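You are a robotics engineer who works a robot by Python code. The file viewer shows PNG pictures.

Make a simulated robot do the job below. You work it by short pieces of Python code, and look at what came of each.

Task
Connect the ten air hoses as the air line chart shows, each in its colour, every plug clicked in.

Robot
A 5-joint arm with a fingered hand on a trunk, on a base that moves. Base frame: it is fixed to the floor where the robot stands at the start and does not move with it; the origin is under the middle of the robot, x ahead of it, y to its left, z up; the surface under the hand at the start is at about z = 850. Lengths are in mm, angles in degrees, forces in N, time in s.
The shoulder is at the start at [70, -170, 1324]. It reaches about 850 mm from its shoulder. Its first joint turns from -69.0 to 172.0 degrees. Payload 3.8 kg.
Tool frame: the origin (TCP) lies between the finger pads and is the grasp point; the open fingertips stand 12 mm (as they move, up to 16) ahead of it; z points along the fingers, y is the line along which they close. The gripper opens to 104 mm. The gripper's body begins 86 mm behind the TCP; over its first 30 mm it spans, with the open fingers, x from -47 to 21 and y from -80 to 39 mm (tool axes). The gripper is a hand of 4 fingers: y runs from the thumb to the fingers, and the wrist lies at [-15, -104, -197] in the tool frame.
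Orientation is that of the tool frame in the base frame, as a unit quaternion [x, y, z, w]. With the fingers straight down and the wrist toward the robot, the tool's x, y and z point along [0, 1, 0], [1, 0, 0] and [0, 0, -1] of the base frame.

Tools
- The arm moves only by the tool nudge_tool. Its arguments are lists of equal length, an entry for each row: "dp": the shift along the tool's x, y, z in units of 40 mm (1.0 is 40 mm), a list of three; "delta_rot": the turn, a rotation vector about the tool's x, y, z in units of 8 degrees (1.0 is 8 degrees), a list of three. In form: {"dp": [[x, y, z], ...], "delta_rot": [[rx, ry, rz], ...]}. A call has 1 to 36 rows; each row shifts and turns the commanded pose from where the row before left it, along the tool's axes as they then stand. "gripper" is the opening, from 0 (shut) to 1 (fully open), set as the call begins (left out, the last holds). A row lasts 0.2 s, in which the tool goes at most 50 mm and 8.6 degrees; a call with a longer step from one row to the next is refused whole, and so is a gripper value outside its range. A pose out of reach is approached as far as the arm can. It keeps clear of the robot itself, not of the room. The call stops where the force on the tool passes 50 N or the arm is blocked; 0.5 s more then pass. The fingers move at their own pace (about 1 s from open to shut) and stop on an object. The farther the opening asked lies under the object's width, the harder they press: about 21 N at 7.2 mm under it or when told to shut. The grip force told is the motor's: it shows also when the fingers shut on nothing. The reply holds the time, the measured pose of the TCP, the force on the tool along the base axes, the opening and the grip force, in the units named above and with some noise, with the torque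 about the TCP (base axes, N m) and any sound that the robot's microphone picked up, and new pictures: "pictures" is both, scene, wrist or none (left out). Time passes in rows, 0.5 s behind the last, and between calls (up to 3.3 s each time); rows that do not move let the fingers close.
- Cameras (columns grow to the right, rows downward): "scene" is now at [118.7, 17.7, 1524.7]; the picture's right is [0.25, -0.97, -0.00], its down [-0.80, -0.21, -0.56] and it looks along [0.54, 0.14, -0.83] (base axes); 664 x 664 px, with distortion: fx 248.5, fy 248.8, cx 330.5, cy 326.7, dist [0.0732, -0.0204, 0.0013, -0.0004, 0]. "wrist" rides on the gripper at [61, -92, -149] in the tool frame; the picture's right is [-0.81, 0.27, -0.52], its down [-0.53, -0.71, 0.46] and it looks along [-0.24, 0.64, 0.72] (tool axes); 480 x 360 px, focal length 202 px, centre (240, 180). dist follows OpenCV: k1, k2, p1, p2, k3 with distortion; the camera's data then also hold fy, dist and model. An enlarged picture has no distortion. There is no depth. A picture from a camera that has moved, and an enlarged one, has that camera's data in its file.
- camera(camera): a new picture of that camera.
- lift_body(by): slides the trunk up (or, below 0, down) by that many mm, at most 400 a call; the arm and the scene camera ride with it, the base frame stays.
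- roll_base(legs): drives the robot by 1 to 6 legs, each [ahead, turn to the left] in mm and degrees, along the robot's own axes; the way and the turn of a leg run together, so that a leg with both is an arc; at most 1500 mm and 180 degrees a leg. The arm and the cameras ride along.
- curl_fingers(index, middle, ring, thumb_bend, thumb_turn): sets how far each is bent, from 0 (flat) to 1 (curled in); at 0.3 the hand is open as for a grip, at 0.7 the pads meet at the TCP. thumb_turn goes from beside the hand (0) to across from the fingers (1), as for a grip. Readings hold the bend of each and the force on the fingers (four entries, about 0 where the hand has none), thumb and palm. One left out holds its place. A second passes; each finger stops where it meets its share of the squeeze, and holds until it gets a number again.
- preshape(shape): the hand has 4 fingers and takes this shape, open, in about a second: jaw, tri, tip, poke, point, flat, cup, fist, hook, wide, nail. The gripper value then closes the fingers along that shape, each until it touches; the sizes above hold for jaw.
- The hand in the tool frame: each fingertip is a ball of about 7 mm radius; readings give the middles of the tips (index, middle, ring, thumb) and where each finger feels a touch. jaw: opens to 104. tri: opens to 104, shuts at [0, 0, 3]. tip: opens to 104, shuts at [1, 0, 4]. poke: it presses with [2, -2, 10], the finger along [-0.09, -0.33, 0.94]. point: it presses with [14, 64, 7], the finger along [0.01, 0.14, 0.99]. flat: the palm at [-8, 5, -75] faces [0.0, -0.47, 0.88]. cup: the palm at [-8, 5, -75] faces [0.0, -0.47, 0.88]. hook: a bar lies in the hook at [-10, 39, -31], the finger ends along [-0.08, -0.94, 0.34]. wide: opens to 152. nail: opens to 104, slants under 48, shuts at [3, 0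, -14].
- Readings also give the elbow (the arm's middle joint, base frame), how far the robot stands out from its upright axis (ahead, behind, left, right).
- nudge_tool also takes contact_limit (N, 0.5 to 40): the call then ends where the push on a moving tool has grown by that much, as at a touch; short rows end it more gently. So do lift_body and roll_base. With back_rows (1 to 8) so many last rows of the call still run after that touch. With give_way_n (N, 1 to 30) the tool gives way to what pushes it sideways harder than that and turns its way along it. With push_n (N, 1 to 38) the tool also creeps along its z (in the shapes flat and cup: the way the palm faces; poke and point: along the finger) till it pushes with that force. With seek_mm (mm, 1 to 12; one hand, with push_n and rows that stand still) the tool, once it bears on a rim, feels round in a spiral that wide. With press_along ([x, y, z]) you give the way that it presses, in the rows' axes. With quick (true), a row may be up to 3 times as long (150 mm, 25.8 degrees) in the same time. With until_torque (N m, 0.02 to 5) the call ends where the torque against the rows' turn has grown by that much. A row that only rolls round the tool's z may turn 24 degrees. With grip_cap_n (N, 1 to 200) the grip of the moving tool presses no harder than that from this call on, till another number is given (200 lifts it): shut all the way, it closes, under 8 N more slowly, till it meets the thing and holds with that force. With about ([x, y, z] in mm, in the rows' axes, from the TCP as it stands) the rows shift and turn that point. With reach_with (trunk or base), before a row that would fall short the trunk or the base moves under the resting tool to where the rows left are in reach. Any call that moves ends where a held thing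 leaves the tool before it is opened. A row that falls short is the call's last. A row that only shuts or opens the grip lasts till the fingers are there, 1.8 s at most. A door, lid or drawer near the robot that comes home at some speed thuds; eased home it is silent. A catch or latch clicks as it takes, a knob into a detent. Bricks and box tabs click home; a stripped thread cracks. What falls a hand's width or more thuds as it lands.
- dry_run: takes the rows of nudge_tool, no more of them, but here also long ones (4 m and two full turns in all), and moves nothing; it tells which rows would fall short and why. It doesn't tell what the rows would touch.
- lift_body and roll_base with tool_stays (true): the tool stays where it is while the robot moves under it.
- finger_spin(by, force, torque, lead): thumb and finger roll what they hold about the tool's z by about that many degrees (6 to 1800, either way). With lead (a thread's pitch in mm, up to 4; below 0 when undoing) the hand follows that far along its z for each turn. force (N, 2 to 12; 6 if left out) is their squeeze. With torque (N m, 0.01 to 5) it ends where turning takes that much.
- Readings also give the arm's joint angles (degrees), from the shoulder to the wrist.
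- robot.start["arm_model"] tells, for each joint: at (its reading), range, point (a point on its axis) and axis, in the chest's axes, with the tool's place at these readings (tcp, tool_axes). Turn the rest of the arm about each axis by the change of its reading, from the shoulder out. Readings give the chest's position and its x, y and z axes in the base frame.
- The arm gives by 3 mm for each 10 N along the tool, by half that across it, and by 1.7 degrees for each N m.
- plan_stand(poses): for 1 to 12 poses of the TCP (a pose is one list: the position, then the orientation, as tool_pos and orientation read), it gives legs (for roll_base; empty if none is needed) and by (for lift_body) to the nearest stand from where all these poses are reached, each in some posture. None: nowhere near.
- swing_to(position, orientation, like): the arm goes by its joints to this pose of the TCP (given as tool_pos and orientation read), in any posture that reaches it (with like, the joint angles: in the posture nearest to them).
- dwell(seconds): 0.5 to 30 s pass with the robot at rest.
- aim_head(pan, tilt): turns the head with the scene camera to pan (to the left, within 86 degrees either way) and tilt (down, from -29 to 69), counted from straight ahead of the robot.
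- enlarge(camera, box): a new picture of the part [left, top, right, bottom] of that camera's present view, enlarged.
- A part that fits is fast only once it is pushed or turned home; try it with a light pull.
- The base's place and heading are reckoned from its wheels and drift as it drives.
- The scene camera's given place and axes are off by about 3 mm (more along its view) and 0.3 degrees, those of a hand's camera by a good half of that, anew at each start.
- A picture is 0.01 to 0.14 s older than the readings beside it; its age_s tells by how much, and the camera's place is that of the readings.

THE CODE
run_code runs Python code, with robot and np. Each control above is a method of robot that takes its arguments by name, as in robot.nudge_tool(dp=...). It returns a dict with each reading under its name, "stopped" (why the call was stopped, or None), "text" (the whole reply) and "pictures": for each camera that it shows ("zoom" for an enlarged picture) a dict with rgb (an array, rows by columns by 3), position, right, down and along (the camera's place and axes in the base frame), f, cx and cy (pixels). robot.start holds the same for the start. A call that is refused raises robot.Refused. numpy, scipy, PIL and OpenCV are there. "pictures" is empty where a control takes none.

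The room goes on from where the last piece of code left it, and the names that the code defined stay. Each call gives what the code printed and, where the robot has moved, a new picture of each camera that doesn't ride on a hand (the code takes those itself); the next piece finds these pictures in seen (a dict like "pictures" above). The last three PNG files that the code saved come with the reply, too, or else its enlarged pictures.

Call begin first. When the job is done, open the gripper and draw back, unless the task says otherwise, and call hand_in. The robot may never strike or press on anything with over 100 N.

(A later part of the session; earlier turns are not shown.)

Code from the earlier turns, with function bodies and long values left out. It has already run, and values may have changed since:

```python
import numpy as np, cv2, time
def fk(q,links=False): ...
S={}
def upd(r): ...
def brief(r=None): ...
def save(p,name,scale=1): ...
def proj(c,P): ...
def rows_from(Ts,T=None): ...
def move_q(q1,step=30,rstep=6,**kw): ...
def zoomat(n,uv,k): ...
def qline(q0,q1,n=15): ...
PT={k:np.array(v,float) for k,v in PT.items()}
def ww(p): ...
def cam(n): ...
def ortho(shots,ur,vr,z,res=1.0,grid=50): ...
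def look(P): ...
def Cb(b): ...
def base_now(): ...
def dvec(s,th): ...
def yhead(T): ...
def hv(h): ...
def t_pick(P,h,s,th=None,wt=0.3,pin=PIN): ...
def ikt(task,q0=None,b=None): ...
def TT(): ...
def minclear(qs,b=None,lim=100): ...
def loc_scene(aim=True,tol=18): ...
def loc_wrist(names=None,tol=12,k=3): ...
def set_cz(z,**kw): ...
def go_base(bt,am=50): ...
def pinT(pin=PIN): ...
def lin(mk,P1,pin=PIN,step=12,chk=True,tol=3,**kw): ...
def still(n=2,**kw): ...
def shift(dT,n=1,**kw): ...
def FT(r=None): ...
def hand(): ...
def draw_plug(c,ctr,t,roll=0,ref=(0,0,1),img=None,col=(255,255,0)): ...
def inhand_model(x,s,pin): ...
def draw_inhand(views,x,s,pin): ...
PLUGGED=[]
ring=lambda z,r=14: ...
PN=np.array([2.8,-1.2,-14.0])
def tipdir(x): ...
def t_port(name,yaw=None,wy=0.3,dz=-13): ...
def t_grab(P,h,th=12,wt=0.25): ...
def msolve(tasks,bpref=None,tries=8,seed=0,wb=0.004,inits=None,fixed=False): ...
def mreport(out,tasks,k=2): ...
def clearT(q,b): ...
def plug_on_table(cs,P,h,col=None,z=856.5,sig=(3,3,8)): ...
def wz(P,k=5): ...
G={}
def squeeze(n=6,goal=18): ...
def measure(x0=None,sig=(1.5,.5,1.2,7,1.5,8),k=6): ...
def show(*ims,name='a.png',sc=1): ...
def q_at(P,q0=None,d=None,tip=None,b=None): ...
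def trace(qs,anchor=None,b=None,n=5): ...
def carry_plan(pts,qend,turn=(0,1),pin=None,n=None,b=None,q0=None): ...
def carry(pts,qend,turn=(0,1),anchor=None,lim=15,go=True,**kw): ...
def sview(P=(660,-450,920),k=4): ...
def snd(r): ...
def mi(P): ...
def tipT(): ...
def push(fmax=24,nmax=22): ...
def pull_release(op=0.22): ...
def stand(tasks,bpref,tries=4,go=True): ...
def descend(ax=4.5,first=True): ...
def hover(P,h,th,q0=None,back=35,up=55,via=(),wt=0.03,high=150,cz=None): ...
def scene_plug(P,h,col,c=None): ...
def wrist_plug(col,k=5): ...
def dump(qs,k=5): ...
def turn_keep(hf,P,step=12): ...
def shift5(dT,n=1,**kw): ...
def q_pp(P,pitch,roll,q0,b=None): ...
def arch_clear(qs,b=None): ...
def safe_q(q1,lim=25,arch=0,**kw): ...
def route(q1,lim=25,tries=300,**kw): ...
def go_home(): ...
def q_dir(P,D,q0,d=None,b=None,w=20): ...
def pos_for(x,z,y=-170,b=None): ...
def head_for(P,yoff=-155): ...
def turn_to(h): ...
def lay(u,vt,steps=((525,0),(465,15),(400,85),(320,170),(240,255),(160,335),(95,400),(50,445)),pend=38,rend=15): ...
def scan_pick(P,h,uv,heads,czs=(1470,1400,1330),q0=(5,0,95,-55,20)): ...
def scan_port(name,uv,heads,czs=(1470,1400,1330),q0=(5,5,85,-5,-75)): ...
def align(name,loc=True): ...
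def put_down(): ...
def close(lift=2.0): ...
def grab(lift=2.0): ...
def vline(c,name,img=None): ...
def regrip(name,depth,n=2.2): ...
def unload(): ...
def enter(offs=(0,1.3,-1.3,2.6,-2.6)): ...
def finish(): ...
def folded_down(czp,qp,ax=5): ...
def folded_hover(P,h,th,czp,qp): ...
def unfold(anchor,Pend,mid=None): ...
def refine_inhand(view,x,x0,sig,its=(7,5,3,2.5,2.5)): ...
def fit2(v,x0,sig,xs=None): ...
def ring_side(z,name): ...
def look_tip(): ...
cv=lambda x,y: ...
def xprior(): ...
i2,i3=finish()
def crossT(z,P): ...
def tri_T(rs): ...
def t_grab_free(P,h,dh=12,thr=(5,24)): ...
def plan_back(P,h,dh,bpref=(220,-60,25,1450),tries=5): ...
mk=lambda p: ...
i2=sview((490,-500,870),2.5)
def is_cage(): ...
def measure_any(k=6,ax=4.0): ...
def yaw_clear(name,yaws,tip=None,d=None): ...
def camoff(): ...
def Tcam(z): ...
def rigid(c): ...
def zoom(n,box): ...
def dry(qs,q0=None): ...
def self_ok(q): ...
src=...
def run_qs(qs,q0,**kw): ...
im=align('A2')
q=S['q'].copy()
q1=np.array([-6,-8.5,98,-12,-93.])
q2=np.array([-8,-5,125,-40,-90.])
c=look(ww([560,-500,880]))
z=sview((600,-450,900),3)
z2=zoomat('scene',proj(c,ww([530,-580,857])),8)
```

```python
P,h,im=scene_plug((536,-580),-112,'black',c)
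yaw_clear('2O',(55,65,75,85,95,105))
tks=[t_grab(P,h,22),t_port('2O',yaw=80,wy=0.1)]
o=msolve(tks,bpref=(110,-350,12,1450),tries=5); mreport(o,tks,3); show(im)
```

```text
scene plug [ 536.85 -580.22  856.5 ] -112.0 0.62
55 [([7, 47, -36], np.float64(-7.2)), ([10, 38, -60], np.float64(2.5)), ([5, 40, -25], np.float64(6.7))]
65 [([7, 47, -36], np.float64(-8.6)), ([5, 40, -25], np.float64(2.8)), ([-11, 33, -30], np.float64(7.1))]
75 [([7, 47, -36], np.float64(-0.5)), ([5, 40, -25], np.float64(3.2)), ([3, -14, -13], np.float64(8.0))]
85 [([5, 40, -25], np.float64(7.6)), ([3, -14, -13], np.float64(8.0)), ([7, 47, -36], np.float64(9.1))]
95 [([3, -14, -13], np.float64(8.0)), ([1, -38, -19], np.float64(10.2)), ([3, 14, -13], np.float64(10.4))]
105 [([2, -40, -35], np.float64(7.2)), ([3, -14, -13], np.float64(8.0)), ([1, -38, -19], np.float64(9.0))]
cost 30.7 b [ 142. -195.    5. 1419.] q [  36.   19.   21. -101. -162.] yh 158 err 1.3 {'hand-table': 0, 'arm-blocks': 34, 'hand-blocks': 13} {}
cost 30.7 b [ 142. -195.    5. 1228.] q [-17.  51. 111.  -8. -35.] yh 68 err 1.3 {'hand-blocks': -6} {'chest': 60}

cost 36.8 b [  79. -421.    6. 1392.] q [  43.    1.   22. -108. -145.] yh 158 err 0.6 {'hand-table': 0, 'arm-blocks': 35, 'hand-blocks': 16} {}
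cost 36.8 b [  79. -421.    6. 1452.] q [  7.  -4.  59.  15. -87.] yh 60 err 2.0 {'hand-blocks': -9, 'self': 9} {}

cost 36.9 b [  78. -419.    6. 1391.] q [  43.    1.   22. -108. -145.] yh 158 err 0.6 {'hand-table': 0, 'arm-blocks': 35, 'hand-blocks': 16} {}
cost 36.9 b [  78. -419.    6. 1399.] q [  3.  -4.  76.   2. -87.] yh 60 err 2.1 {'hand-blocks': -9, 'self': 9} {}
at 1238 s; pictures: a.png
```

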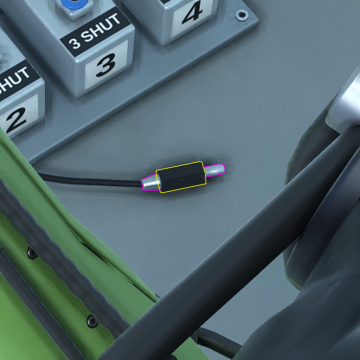

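```python
tk=t_grab(P,h,22); o=msolve([tk],bpref=(120,-350,8,1420),tries=5); mreport(o,[tk],3)
for x in o[:3]:
    T=Cb(np.r_[x[1],x[2][0][0]])@fk(x[2][0][1]); print(x[1],np.degrees(np.arctan2(T[:3,2]@hv(h),-T[2,2])))
scan_port('2O',o[0][1][:2],(20,26,32,38),czs=(1470,1420),q0=(5,15,65,5,-70))
```

```text
cost 2.0 b [ 113. -346.    3. 1429.] q [  39.    5.   22. -103. -153.] yh 158 err 0.3 {'hand-table': 0, 'arm-blocks': 36, 'hand-blocks': 18} {}

cost 2.0 b [ 135. -349.    2. 1436.] q [  32.    4.   35. -108. -152.] yh 158 err 0.3 {'hand-table': 0, 'arm-blocks': 36, 'hand-blocks': 18} {}

cost 2.1 b [ 202. -410.    4. 1478.] q [  18.   -0.   48. -108. -146.] yh 158 err 0.3 {'hand-table': 0, 'arm-blocks': 36, 'hand-blocks': 18, 'self': 13} {}

[ 113.42 -346.19    2.61] 21.1985089767267
[ 115.92 -352.31    2.71] 21.198642380752894
[ 135.46 -349.35    2.03] 21.198452042789317
cost 0.0 b [ 113. -346.   20. 1470.] q [ -8.  19.  66.  23. -64.] yh 72 err 0.0 {'hand-blocks': -3} {}
cost 0.0 b [ 113. -346.   20. 1420.] q [-13.  24.  81.  14. -60.] yh 75 err 0.0 {'hand-blocks': -1} {}
cost 0.0 b [ 113. -346.   26. 1470.] q [-13.  26.  64.  30. -58.] yh 80 err 0.0 {'hand-blocks': 5} {}
cost 0.0 b [ 113. -346.   26. 1420.] q [-19.  32.  78.  24. -52.] yh 85 err 0.0 {'hand-blocks': 8} {}
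cost 0.0 b [ 113. -346.   32. 1470.] q [-17.  32.  59.  40. -53.] yh 89 err 0.0 {'hand-blocks': 9} {}
cost 0.0 b [ 113. -346.   32. 1420.] q [-23.  40.  71.  38. -47.] yh 96 err 0.0 {'hand-blocks': 9} {}
cost 0.0 b [ 113. -346.   38. 1470.] q [-19.  36.  51.  52. -49.] yh 98 err 0.0 {'hand-blocks': 9} {}
cost 0.0 b [ 113. -346.   38. 1420.] q [-27.  44.  61.  52. -44.] yh 107 err 0.0 {'arm-blocks': 52, 'hand-blocks': 6} {}
at 1238 s; pictures: none, as the robot has not moved
```

```python
ARCH=[([690,-650,900],[860,-225,1135])]
route(np.array([15,5,130,-85,0.]))
go_base(np.array([125,-348,2.5])); c=loc_scene()
o=msolve([tk],fixed=True,tries=3); mreport(o,[tk],1); czp,qp=o[0][2][0]; print('arch',arch_clear([qp],np.r_[base_now()[:3],czp]))
P,h,im=scene_plug(P,h,'black',c); show(im,sview((650,-450,950),3))
```

```text
legs [[0.0, 16.0], [-193.0, 0.0], [0.0, -32.0], [175.0, 0.0], [0.0, 2.0]]
base [ 126.64 -347.23    2.49 1480.32]
frame: n 13 shift [ 1.86 -2.27  0.16  0.01] rms 0.09
cost 2.0 b [ 126. -346.    2. 1443.] q [  37.    5.   22. -101. -153.] yh 158 err 0.3 {'hand-table': 0, 'arm-blocks': 36, 'hand-blocks': 18} {}

arch -22.950019366381866
scene plug [ 533.92 -578.25  856.5 ] -111.8 0.58
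at 1247 s; pictures: scene, a.png
```

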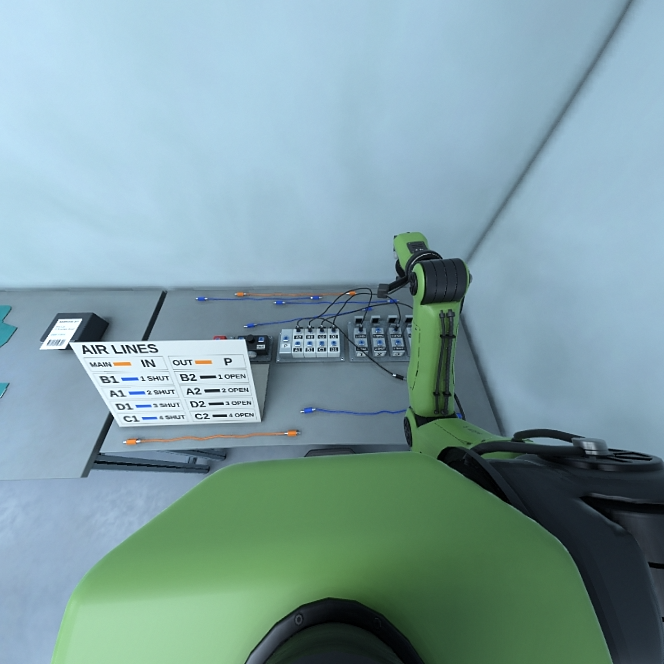

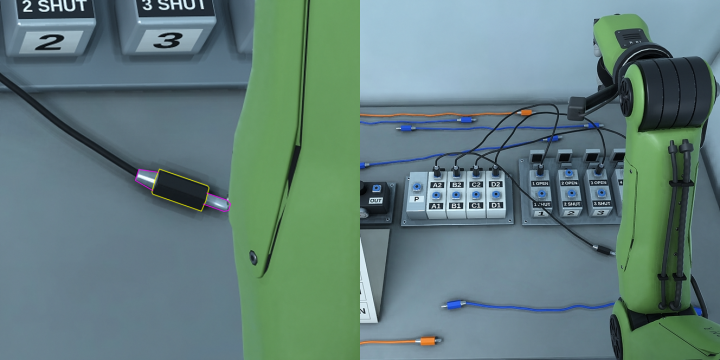

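```python
folded_hover(P,h,22,czp,qp); im=wrist_plug('black'); show(im,cam('wrist'),sview((650,-500,950),3))
```

```text
hover [  35.15    1.66   31.92 -108.63 -150.23] 0.015170994599939798
[11.14 32.14 58.85]
wrist plug [ 531.14 -578.86  856.5 ] -112.3 0.54 moved [-2.78 -0.62  0.  ]
at 1256 s; pictures: scene, a.png
```

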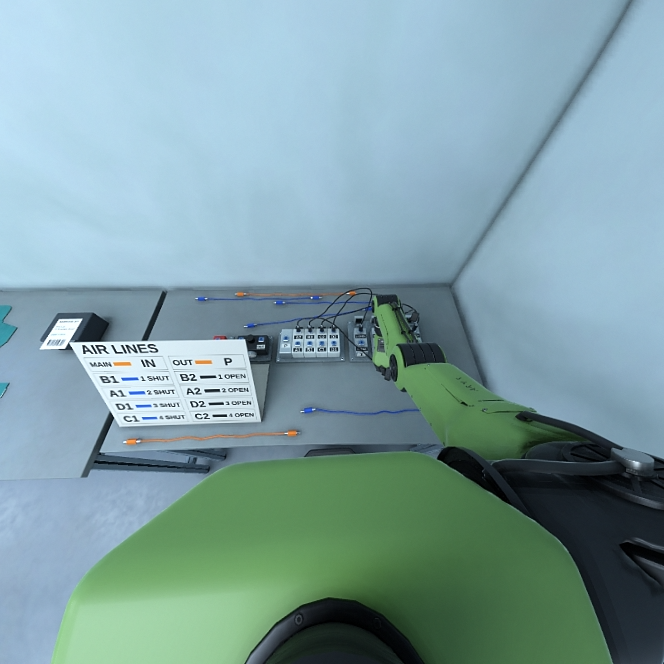

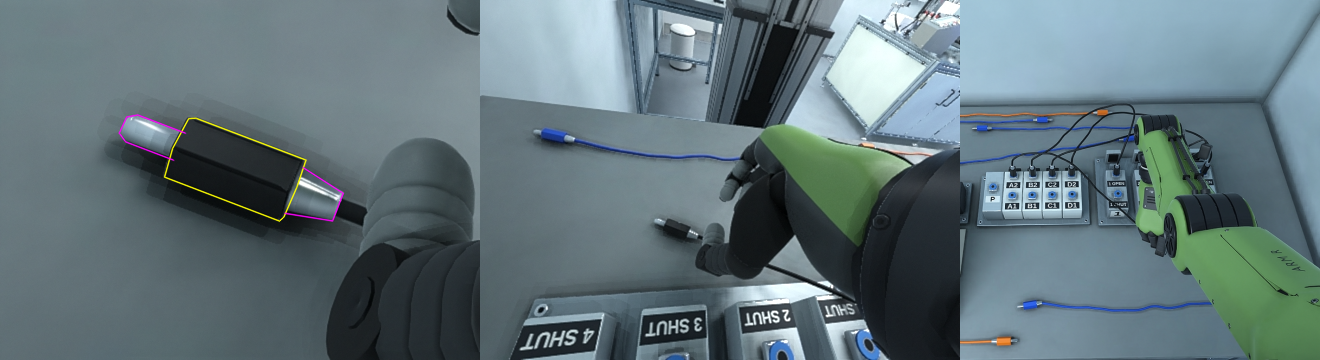

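```python
G['P'][0]+=0.8
folded_down(czp,qp); im=grab(0.8); show(im,cam('wrist'))
```

```text
grasp posture [  33.67    4.09   31.49 -107.25 -151.47] 0.0055735667319344075
[  33.9    4.2   31.3 -107.  -151.6] [-0.38 -0.85 49.91]
above [-0.26  1.2   9.6 ] theta 21.8 y [-0.93  0.38 -0.  ] want [-0.93  0.38  0.  ]
down [1.77 0.61 2.31] [-0.01 -0.57  2.76] [0.2, 0.0, 0.0, 0.1, 4.6, 0.1] [None, None, None, [-1.9, -24.5, -6.9]]
close at [2.   0.59 2.61] [ 0.04 -0.27  2.85]
w 12.1 ff 3.7 fF [2.4, 0.1, 0.1, 0.0, 2.0, 0.0] tips [3.0, 10.5, -13.2] [2.6, -14.3, -16.2]
w 7.8 ff 9.7 fF [8.2, 0.1, 0.0, 0.1, 7.8, 0.0] tips [3.3, 10.1, -13.6] [2.0, -14.4, -14.7]
inhand [ 5.03 -0.34  0.63 27.04  0.47  4.2 ] score 0.51 [0.51, 0.51, 0.49, 0.51] cage False [[3.1, 5.9, -13.7], [2.3, -8.6, -12.8]]
at 1271 s; pictures: scene, a.png
```

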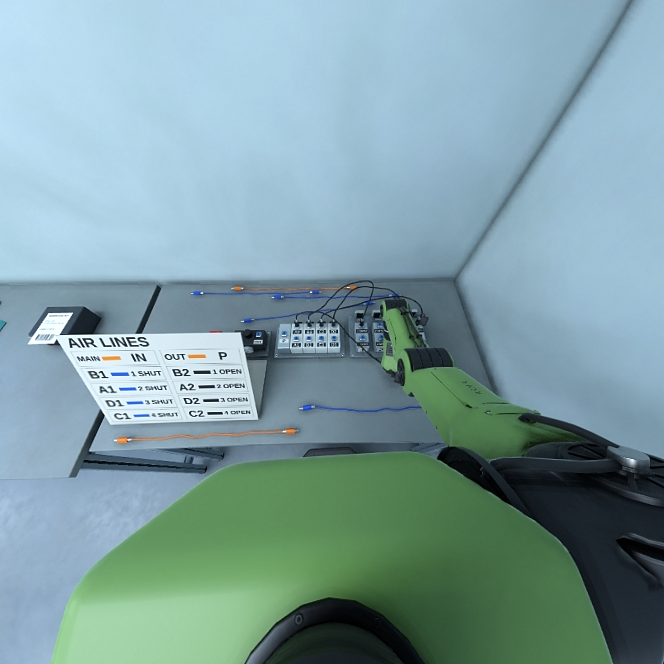

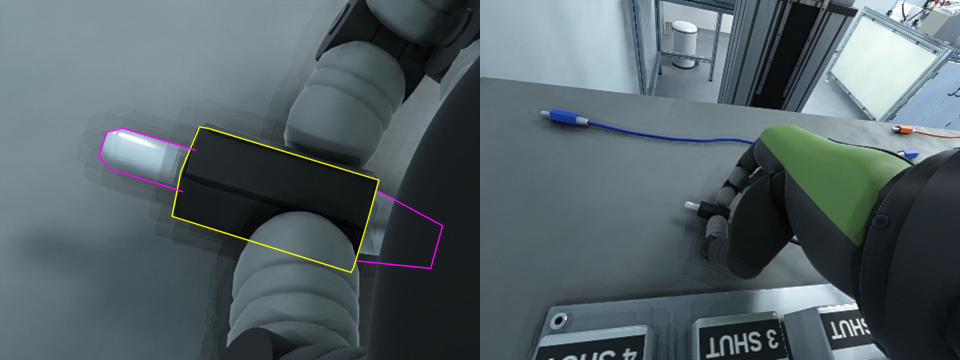

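```python
src='''
def regrab(lift=1.8,dax=0.0):
    Pc=pinT(PN); Pg=np.r_[Pc[:2],856.5]-hv(G['h'])*dax; G['Pg']=Pg
    lin(G['mk'],np.r_[Pc[:2],855],pin=PN,step=1.5,contact_limit=2.0,chk=False,tol=6); print('set down at',pinT(PN)[2],FT())
    still(5,gripper=0.22)
    if abs(dax)>0.3: lin(G['mk'],pinT(PN)-hv(G['h'])*dax+[0,0,3],pin=PN,step=2,chk=False,tol=6)
    dn=TT()[:3,:3].T@[0,0,-1.]; r=still(4,push_n=3.0,press_along=dn.tolist()); print('down',pinT(PN)-Pg,FT())
    return grab(lift)
def close(lift=2.0):
    F=FT()[2]; shift([0,0,0.3*max(0,F)]); still(2)
    for i in range(3):
        if FT()[2]<1.9: break
        shift([0,0,0.6]); still(2)
    if lift>0.8: shift([0,0,lift-0.8]); still(2)
    print('close at',pinT(PN)-G['Pg'],FT())
    r=still(10,gripper=0.0,grip_cap_n=8); hand()
    r=lin(G['mk'],pinT(PN)+[0,0,12],pin=PN,step=4,chk=False,tol=4)
    if r['stopped']: brief(); raise RuntimeError('lift stopped')
'''
open('lib36.py','w').write(src); exec(src)
im=regrab(1.3); show(im,cam('wrist'))
```

```text
set down at 858.9226849749066 [-0.1   0.26  0.3 ]
down [ 0.81 -0.9   1.22] [ 0.42 -0.4   2.27]
close at [ 1.1  -0.67  1.52] [-0.2   0.36  1.85]
w 10.2 ff 4.1 fF [3.8, 0.0, 0.0, 0.0, 3.5, 0.0] tips [3.1, 12.3, -12.9] [2.6, -14.3, -15.4]
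w 8.4 ff 9.1 fF [7.3, 0.1, 0.0, 0.0, 7.7, 0.0] tips [3.5, 9.8, -13.9] [2.6, -14.3, -15.4]
inhand [ 6.98 -0.34  0.6  25.36  0.7   4.55] score 0.53 [0.51, 0.53, 0.51, 0.52] cage False [[3.1, 5.6, -13.8], [1.6, -9.4, -12.3]]
at 1284 s; pictures: scene, a.png
```

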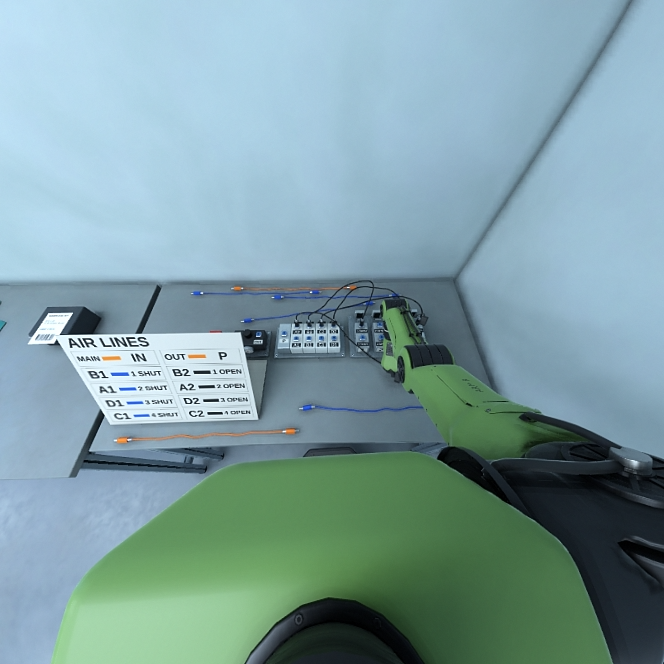

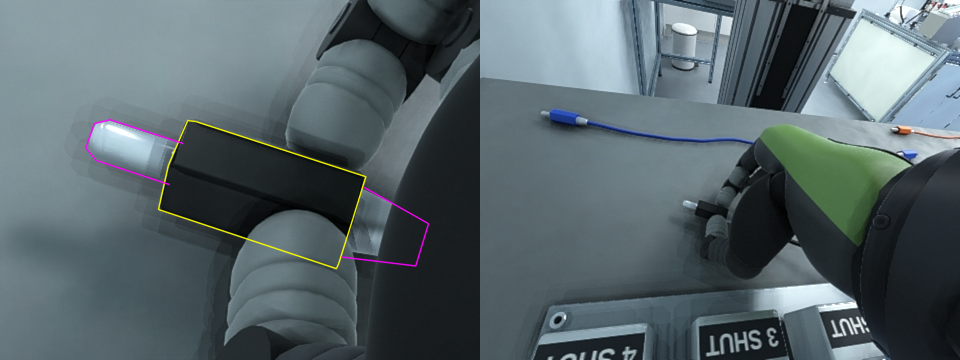

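```python
im=regrab(3.0,dax=-2); show(im,cam('wrist'))
```

```text
set down at 861.6982357614895 [ 1.06 -0.57  1.3 ]
down [-0.61 -0.66  5.11] [ 0.18 -0.07 -0.19]
close at [-0.9  -0.74  7.51] [-0.09  0.02  0.07]
w 6.0 ff 8.6 fF [8.3, 0.0, 0.0, 0.0, 8.4, 0.0] tips [3.6, 10.1, -13.2] [1.6, -14.2, -15.2]
w 4.6 ff 20.6 fF [19.8, 0.0, 0.0, 0.0, 20.4, 0.1] tips [2.4, 8.8, -13.3] [3.1, -13.9, -14.9]
inhand [ 5.8  -0.24  3.94 13.14  0.14 -0.68] score 0.51 [0.51, 0.51, 0.51] cage True [[2.1, 4.2, -8.5], [1.6, -9.3, -9.5]]
at 1298 s; pictures: scene, a.png
```

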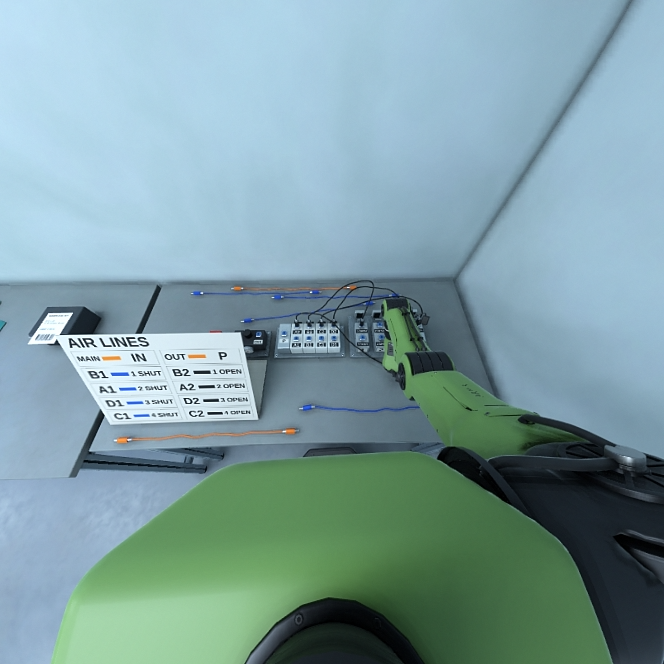

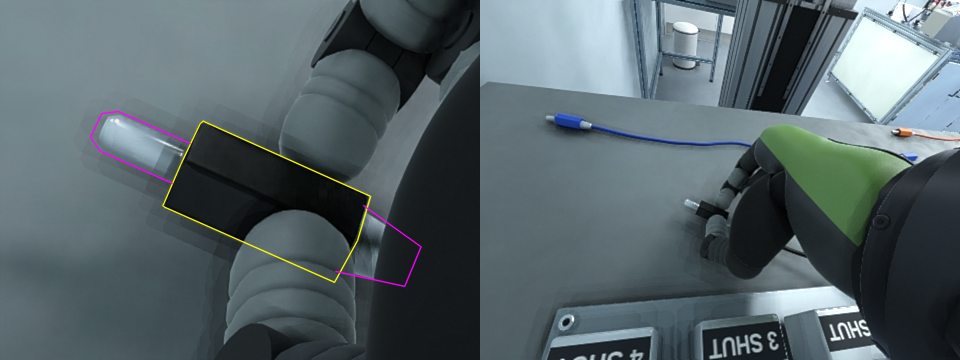

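```python
unfold('A2',[610,-500,990]); print(tipT(),S['q'])
turn_keep(31,np.array([620,-505,985.]),step=10); hand()
c=loc_scene(); show(sview((650,-420,950),3),measure_any(ax=5.8),sc=1.5)
```

```text
carry rows 17 poserr 0 anchor 363 {'hand-table': 52, 'arm-blocks': 96, 'hand-blocks': 38, 'self': 27}
carry rows 14 poserr 0 anchor 333 {'hand-table': 71, 'hand-blocks': 63, 'self': -30}
Traceback (most recent call last):
  File "code173", line 1, in <module>
    unfold('A2',[610,-500,990]); print(tipT(),S['q'])
    ~~~~~~^^^^^^^^^^^^^^^^^^^^^
RuntimeError: carry not ok
at 1304 s; pictures: scene
```

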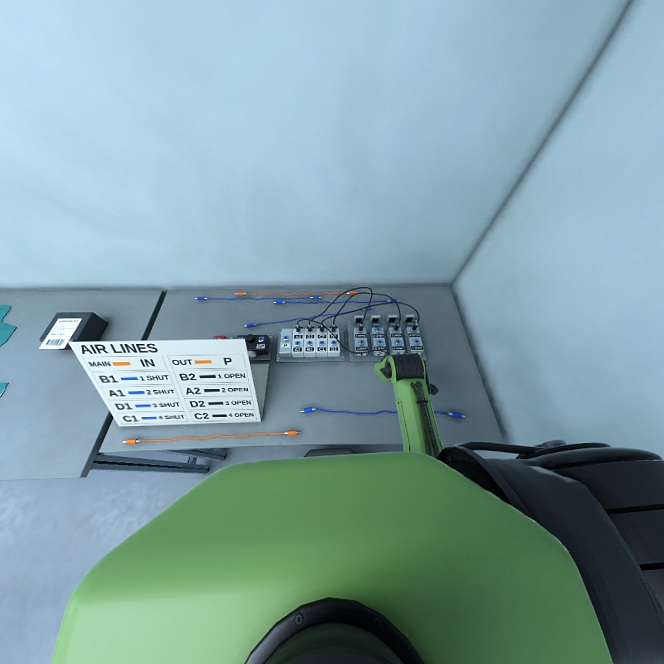

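```python
q,e=q_pp(pinT(PN)+[0,0,25],35,-115,S['q']); carry([],q,anchor='A2')
turn_to(13); print(pinT(PN),S['q'])
q2,e=q_at([612,-510,990],q0=np.array([-15,15,100,-5,-70.])); print(q2); carry([],q2,anchor='A2'); hand()
turn_keep(31,np.array([620,-508,985.]),step=9); hand()
c=loc_scene(); show(sview((650,-420,950),3),measure_any(ax=5.8),sc=1.5)
```

```text
carry rows 5 poserr 0 anchor 341 {'hand-table': 70, 'hand-blocks': 72, 'self': 12}
[ 575.48 -472.    975.94] [ -15.6    3.2  112.5  -61.9 -115.1]
[-24.5   16.47 102.83   1.68 -66.89]
carry rows 13 poserr 0 anchor 305 {'hand-table': 94, 'hand-blocks': 58, 'self': 12}
w 0.0 ff 8.8 fF [2.6, 0.1, 0.1, 0.0, 2.1, 0.0] tips [4.0, 3.4, -14.3] [2.3, -9.5, -14.3]
[ 124.77 -346.13   21.9  1477.26] [ 629.07 -433.11  990.4 ] [-31.3  33.7  97.   17.2 -53.5] yh 88
[ 124.43 -346.42   30.88 1477.76] [ 641.76 -428.24  985.  ] [-38.8  47.7  84.9  42.1 -46.1] yh 110
w 0.0 ff 9.4 fF [3.6, 0.0, 0.0, 0.0, 2.7, 0.1] tips [4.0, 3.4, -14.3] [2.3, -9.5, -14.3]
frame: n 11 shift [-0.03 -0.24  0.09 -0.03] rms 0.09
inhand [10.47 -0.38  4.1   9.32  0.68 -1.46] score 0.22 [0.21, 0.22, 0.21] cage True [[7.0, -1.4, -10.6], [6.2, -5.8, -12.0]]
at 1317 s; pictures: scene, a.png
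```

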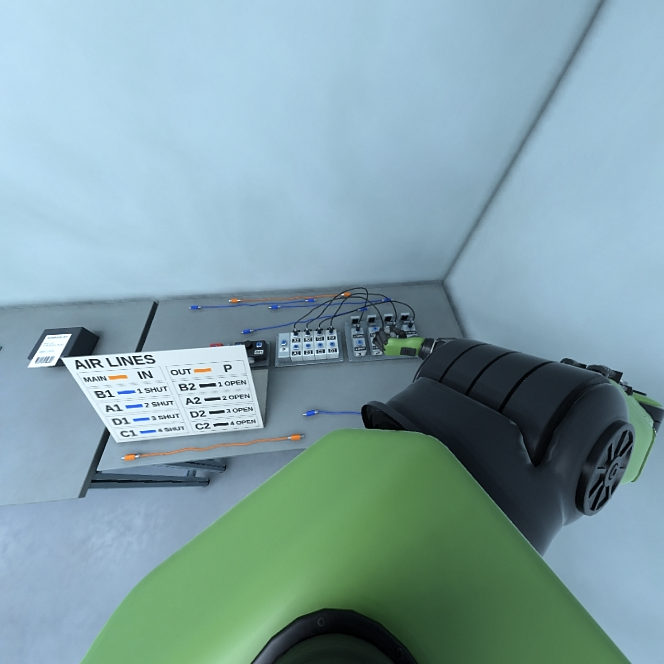

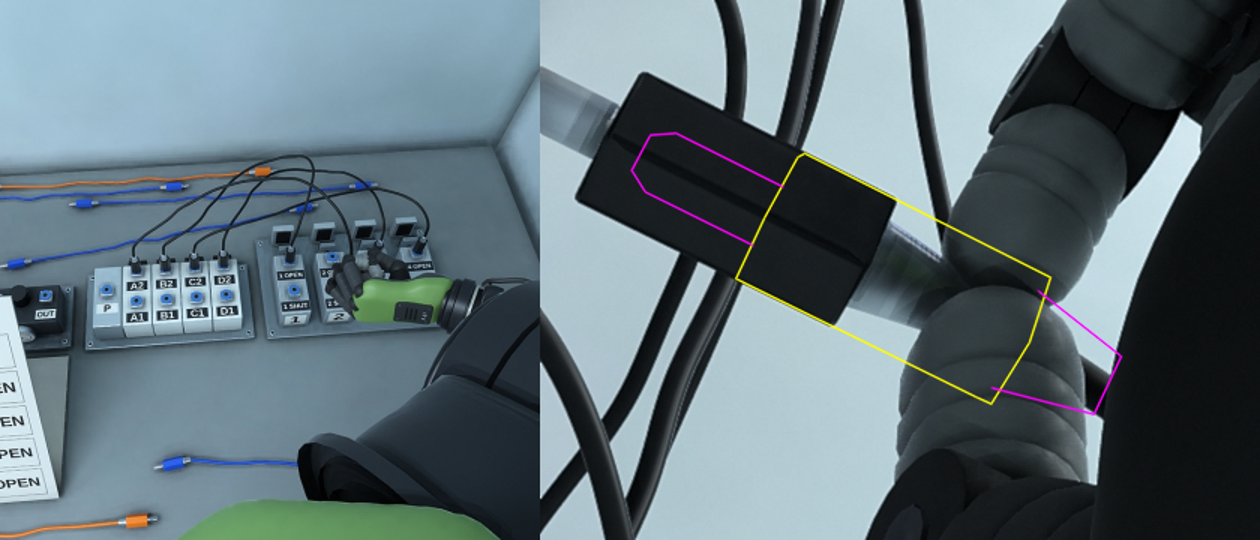

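```python
z=wz(pinT(PN+dvec(1,10)*28+[0,0,3]),5); v=(z,TT()); out=[]
for n,th in ((4,11),(2,11),(0,15),(3,5)):
    x,s=fit2(v,[27,-0.5,n,th,0.7,0],(3,.6,2,8,4,10)); out.append((s,x)); print(x,round(s,2))
s,x=max(out,key=lambda o:o[0]); G['x']=x; G['tip'],G['d']=tipdir(x); print(TT()[:3,:3]@G['d'],tipT())
c=cam('scene'); zs=zoomat('scene',proj(c,ww(tipT()+[0,0,25])),10); T=TT(); cc,d,ref=inhand_model(x,1,PN)
show(draw_inhand([v],x,1,PN)[0],draw_plug(zs,T[:3,:3]@cc+T[:3,3],T[:3,:3]@d,0,T[:3,:3]@ref),sc=1.5)
```

```text
[26.85 -0.7   3.7  11.69  2.35 -2.48] 0.68
[26.86 -0.61  3.22 12.42  2.57  4.18] 0.7
[26.87 -0.79  2.89 12.85  2.79  4.11] 0.7
[26.84 -0.75  3.59 11.62  2.27 -2.29] 0.68
[-0.03  0.03 -1.  ] [ 616.24 -507.4   963.78]
at 1317 s; pictures: a.png
```

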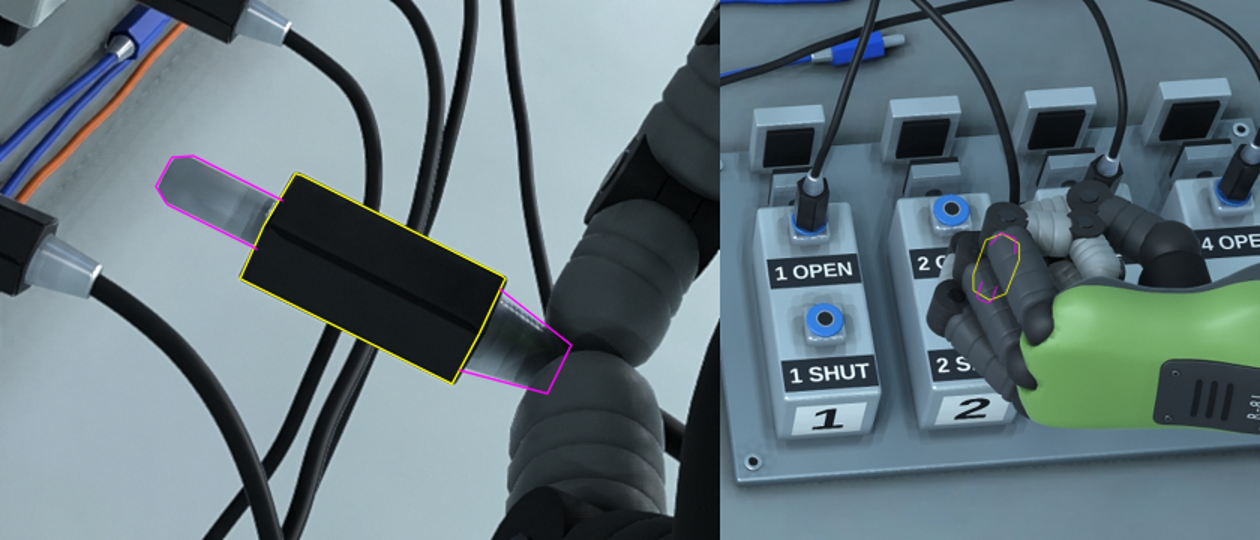

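```python
G['port']='2O'; G['x']=np.array([26.86,-0.65,3.4,12.0,2.4,0]); G['tip'],G['d']=tipdir(G['x'])
lin(mi,[650,-513,945],pin=G['tip'],step=8); still(2); loc_wrist(['2O','2S','1S','3S'],k=4,tol=8)
lin(mi,PT['2O']+[0,0,25],pin=G['tip'],step=8); lin(mi,PT['2O']+[0,0,6],pin=G['tip'],step=6); still(2); hand()
es,ed,dz,sd,w,okr,s=look_tip(); print(es,ed,dz,okr,s,G['x'],TT()[:3,:3]@G['d'],yhead(TT()),S['q'],minclear([S['q']]))
show(G['img'],sview(PT['2O']+[0,0,20],8),sc=1.5)
```

```text
frame: n 4 shift [-1.1   1.33  0.25 -0.04] rms 0.11
w 0.0 ff 9.1 fF [4.0, 0.1, 0.0, 0.0, 2.8, 0.1] tips [4.0, 3.4, -14.3] [2.3, -9.5, -14.3]
0.31582950154847056 -0.5736378677024631 5.369398029949707 True 0.7205223426282074 [26.8  -0.72  3.21 12.16  1.84  4.89] [ 0.   -0.01 -1.  ] 92.87889150739217 [-23.6  36.7  73.5  31.7 -50.9] {'hand-table': 79, 'hand-blocks': 21}
at 1322 s; pictures: scene, a.png
```

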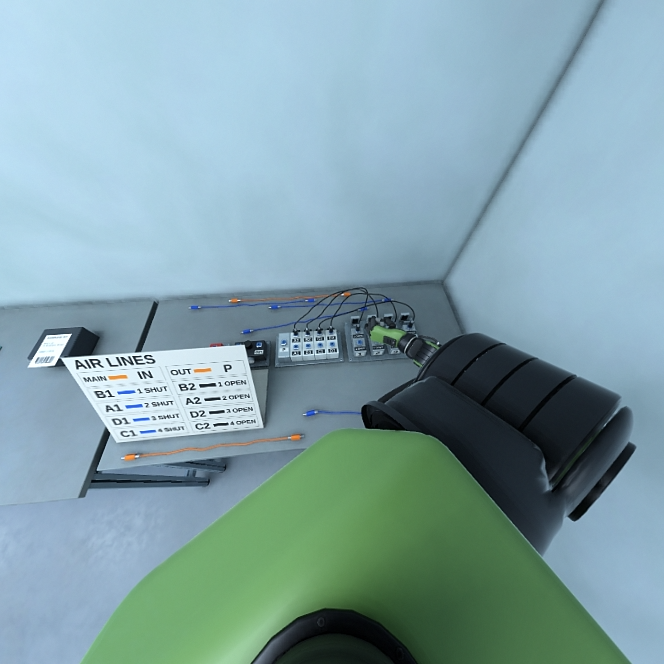

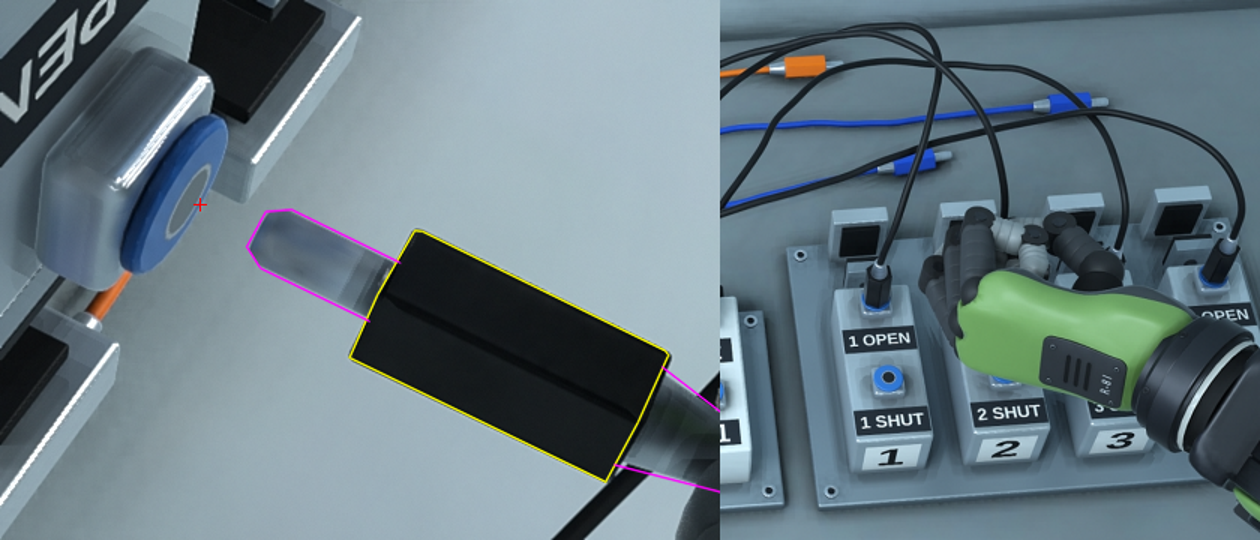

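```python
shift5(sd*es+w*ed*0.5+[0,0,-3.5],n=2); still(1)
es,ed,dz,sd,w,okr,s=look_tip(); print(es,ed,dz,okr,s,G['x']); ims=[G['img']]
if abs(es)>0.5: shift5(sd*es); still(1)
for i in range(7):
    shift5([0,0,-1.5]); still(2); print('%.1f'%(tipT()[2]-911),FT(),S['r']['width'])
    if FT()[2]>1.3 or tipT()[2]-911<-7: break
es,ed,dz,sd,w,okr,s=look_tip(); print(es,ed,dz,okr,s,G['x'],TT()[:3,:3]@G['d']); ims.append(G['img']); show(*ims,sc=1.5)
```

```text
-0.43515221879443106 -0.9128873917488621 3.5892268203870117 True 0.7263659747744731 [26.78 -0.75  3.14 12.02  1.65  4.79]
1.4 [0.12 0.15 0.03] 0.0
0.4 [-0.23  0.3  -0.42] 0.0
-0.2 [-0.1   0.02  0.18] 0.0
-2.2 [0.2  0.03 3.19] 0.0
-0.8105507697976375 -0.5716211429455543 -2.0008992583366307 True 0.7178416125810462 [26.58 -0.97  3.29 11.88  0.33  4.94] [ 0.   -0.04 -1.  ]
at 1328 s; pictures: scene, a.png
```

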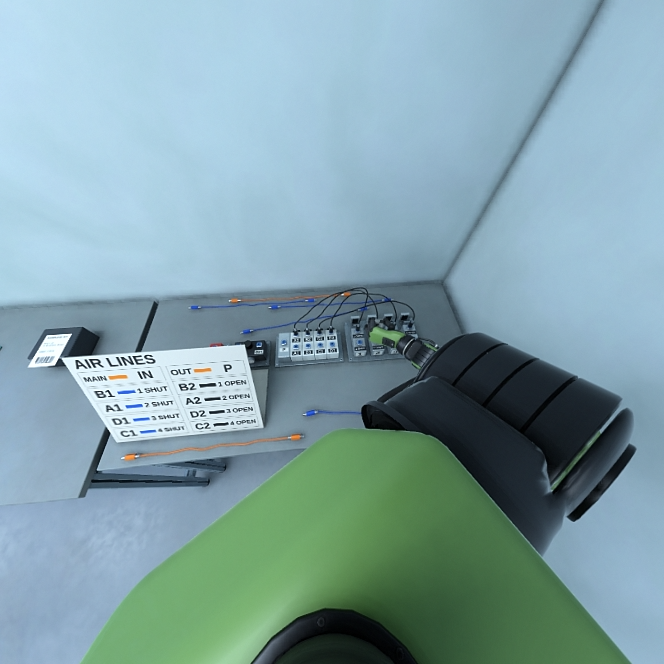

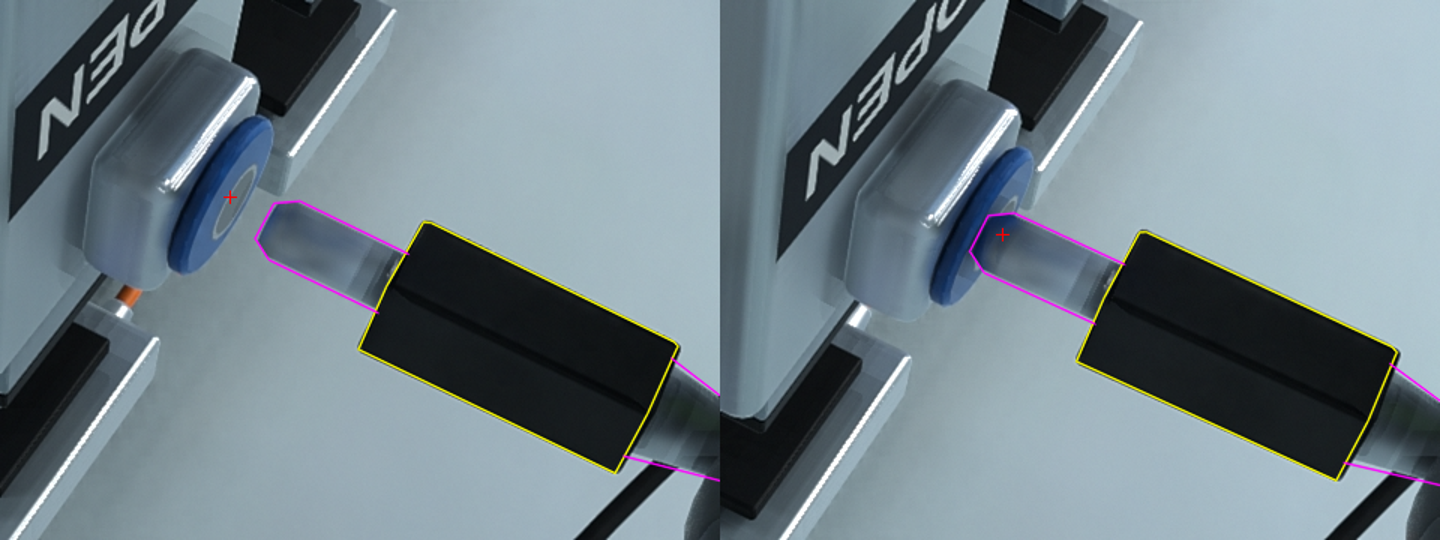

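```python
shift5([0,0,5],n=2); still(1)
ok=enter(offs=(1.5,2.8,0,-1.3)); print(ok,tipT()-PT['2O'],FT()); hand()
es,ed,dz,sd,w,okr,s=look_tip(); print(es,ed,dz,okr,s,G['x'],TT()[:3,:3]@G['d']); show(G['img'],sc=1.5)
```

```text
side -1.3 depth -0.3 z 1.0 ring True sc 0.71 n 3.7 th 11 tilt 2.2
  side 0.2 depth 0.1 z 2.9 ring True sc 0.69 n 3.7 th 11 tilt 2.1
  side 0.5 depth -1.3 z 2.2 ring True sc 0.67 n 3.7 th 11 tilt 2.2
  side -0.5 depth -1.3 z 1.8 ring True sc 0.66 n 3.5 th 11 tilt 1.9
probe 1.5 depth -3.6 [0.46 0.31 4.49]
  side -6.3 depth -6.9 z 4.1 ring True sc 0.65 n 2.2 th 21 tilt 9.8
  side -1.0 depth -4.8 z 2.4 ring True sc 0.62 n 1.5 th 21 tilt 1.0
  side 0.1 depth -3.1 z 3.8 ring True sc 0.62 n 1.1 th 21 tilt 0.9
  side 0.1 depth -1.1 z 0.5 ring True sc 0.62 n 0.8 th 21 tilt 1.1
probe 2.8 depth -1.7 [0.5  0.15 2.82]
  side 0.1 depth -3.2 z 1.6 ring True sc 0.61 n 0.4 th 20 tilt 1.8
  side 0.1 depth 0.6 z 3.1 ring True sc 0.60 n 0.3 th 20 tilt 2.1
probe 0 depth -1.2 [0.65 0.43 4.52]
  side 0.4 depth -1.5 z 2.7 ring True sc 0.64 n 0.2 th 21 tilt 1.3
  side 0.1 depth -0.4 z 0.2 ring True sc 0.66 n 0.4 th 21 tilt 1.1
probe -1.3 depth -2.1 [0.8  0.31 4.62]
False [1.42 0.62 3.79] [-0.09  0.16 -0.35]
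w 0.0 ff 5.0 fF [4.8, 0.0, 0.0, 0.1, 4.4, 0.0] tips [5.2, 3.9, -12.7] [1.3, -9.6, -14.6]
-0.6227359315778831 -2.6305834330068922 3.881727154401119 True 0.655627306801751 [26.25 -1.7   0.13 22.83 -2.62  0.41] [ 0.04 -0.02 -1.  ]
at 1361 s; pictures: scene, a.png
```

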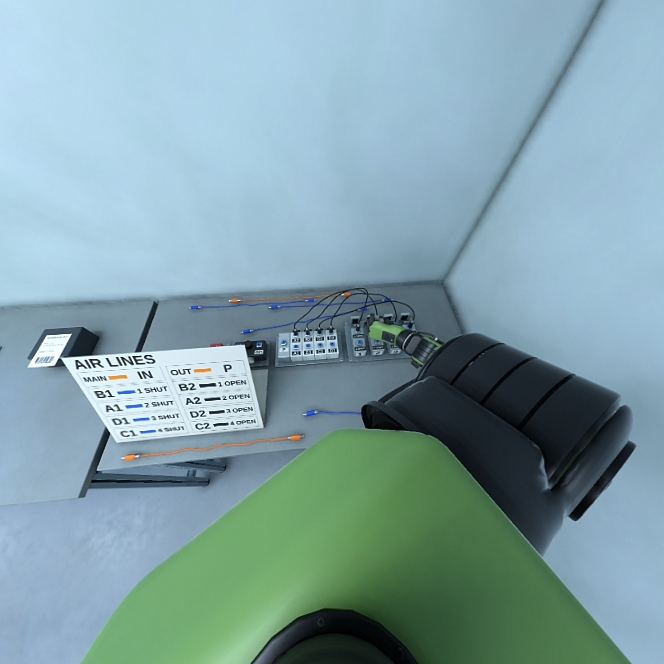

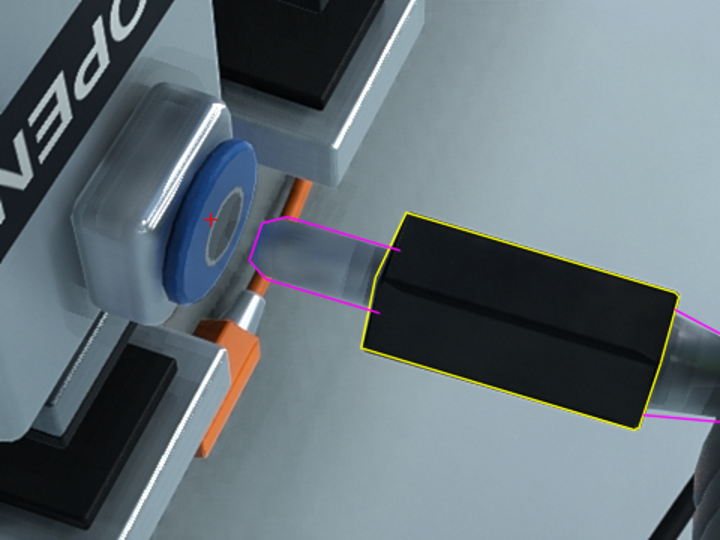

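```python
lin(mi,tipT()+[-5,0,30],pin=G['tip'],step=8); lin(mi,[615,-510,965],pin=G['tip'],step=12); hand()
turn_keep(14,np.array([605,-505,965.]),step=6); hand()
q,e=q_pp(np.array([570,-470,985.]),35,-115,np.array([-15,3,112,-62,-115.])); print(q,e); carry([],q,anchor='A2'); hand()
turn_to(4); print(pinT(PN),S['q'],base_now())
z=wz(pinT(PN+dvec(1,15)*22),4); show(z,sview((560,-480,920),4))
```

```text
w 0.0 ff 6.6 fF [6.5, 0.0, 0.0, 0.0, 5.4, 0.1] tips [10.1, 3.2, -13.2] [1.3, -9.6, -14.6]
[ 125.59 -347.06   24.91 1478.21] [ 593.28 -560.59  965.7 ] [-37.   41.6 100.6  15.1 -40.1] yh 93
[ 126.31 -345.63   19.06 1477.71] [ 586.03 -551.75  962.89] [-30.7  29.1 106.    0.1 -47.9] yh 77
[ 126.6  -348.25   13.96 1476.81] [ 588.44 -547.33  965.6 ] [-25.4  17.8 107.   -7.5 -57. ] yh 67
w 0.0 ff 9.4 fF [3.6, 0.0, 0.0, 0.0, 3.8, 0.1] tips [4.1, 4.1, -12.9] [0.0, -9.0, -14.6]
[ -16.93    3.51  115.35  -63.43 -115.  ] 2.5421149729252077e-13
carry rows 15 poserr 0 anchor 299 {'hand-table': 99, 'hand-blocks': 68, 'self': 10}
w 0.0 ff 9.6 fF [3.9, 0.1, 0.1, 0.0, 3.6, 0.1] tips [4.1, 4.1, -12.9] [0.0, -9.0, -14.6]
[ 544.64 -543.84  982.72] [ -16.6    3.5  115.   -63.5 -114.7] [ 126.99 -348.1     3.97 1476.81]
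at 1377 s; pictures: scene, a.png
```

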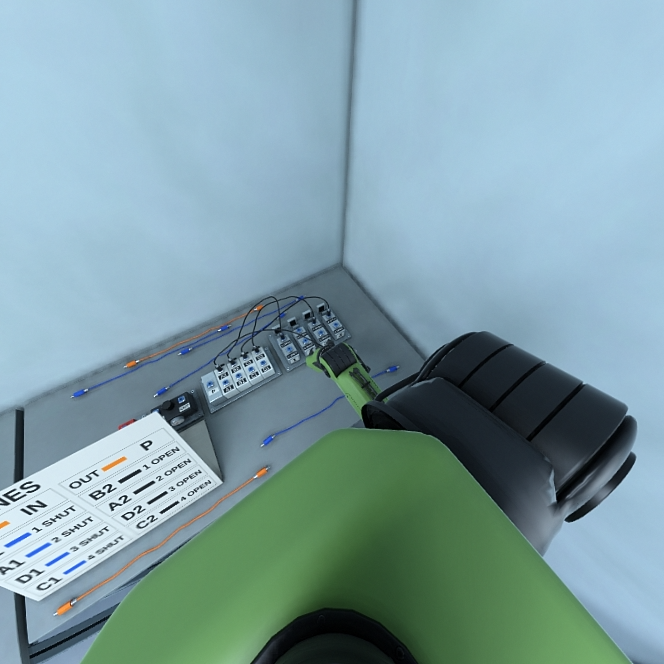

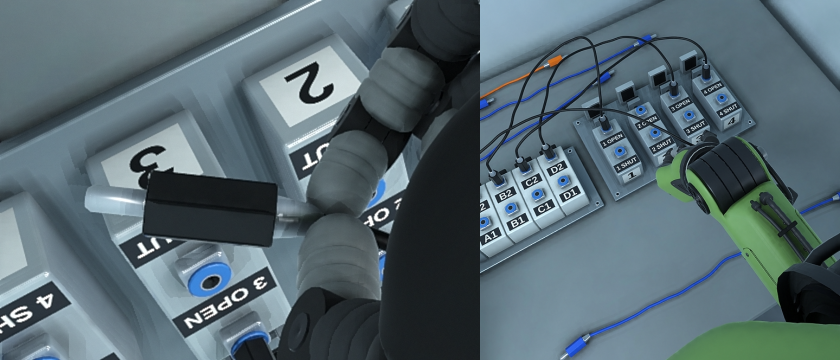

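```python
hh=-108; Pp=np.array([519,-537,0.]); tk=t_grab(Pp+hv(hh)*22,hh,22)
o=msolve([tk],fixed=True,tries=3); mreport(o,[tk],1); czp,qp=o[0][2][0]
b=base_now(); b[3]=czp; print('theta',np.degrees(np.arctan2((Cb(b)@fk(qp))[:3,2]@hv(hh),-(Cb(b)@fk(qp))[2,2])))
qg,e=ikt(t_pick(Pp+[0,0,875],hh,1,22,wt=0.01,pin=PN),qp,b); print(qg,e,Cb(base_now())@fk(qg))
```

```text
cost 1.6 b [ 127. -348.    4. 1454.] q [  26.    3.   41. -108. -154.] yh 162 err 0.6 {'hand-table': 0} {}

theta 19.667067959267584
[  25.41    1.54   46.17 -112.37 -152.94] 0.03406389262615507 [[  -0.29   -0.95   -0.1   517.3 ]
 [  -0.9     0.31   -0.3  -538.35]
 [   0.32    0.     -0.95  883.2 ]
 [   0.      0.      0.      1.  ]]
at 1377 s; pictures: none, as the robot has not moved
```

```python
carry([[535,-540,945]],qg,anchor='A2'); hand(); i0=wz(pinT(PN+dvec(1,15)*22),4)
G.update(h=hh,th=20); G['mk']=lambda p:t_pick(p,hh,1,20,wt=0.01,pin=PN)
set_cz(S['C'][2,3]-(pinT(PN)[2]-866),contact_limit=4); print(pinT(PN),FT())
lin(G['mk'],np.r_[pinT(PN)[:2],857],pin=PN,step=1.5,contact_limit=2.0,chk=False,tol=6); print(pinT(PN),FT()); i1=wz(pinT(PN+dvec(1,15)*22),4)
still(5,gripper=0.25); set_cz(1478); i2=wz(np.r_[Pp[:2],857]+hv(hh)*22,4); show(i0,i1,i2); print(pinT(PN))
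```

```text
carry rows 19 poserr 1 anchor 337 {'hand-table': 38, 'arm-blocks': 83, 'hand-blocks': 48, 'self': 14}
w 0.0 ff 10.1 fF [4.4, 0.0, 0.1, 0.0, 4.2, 0.0] tips [4.1, 4.1, -12.9] [0.0, -9.5, -14.9]
[ 518.01 -537.85  866.58] [ 0.12 -0.49 -0.7 ]
[ 517.21 -538.    859.27] [0.25 0.33 0.9 ]
[ 518.   -538.44  891.97]
at 1389 s; pictures: scene, a.png
```

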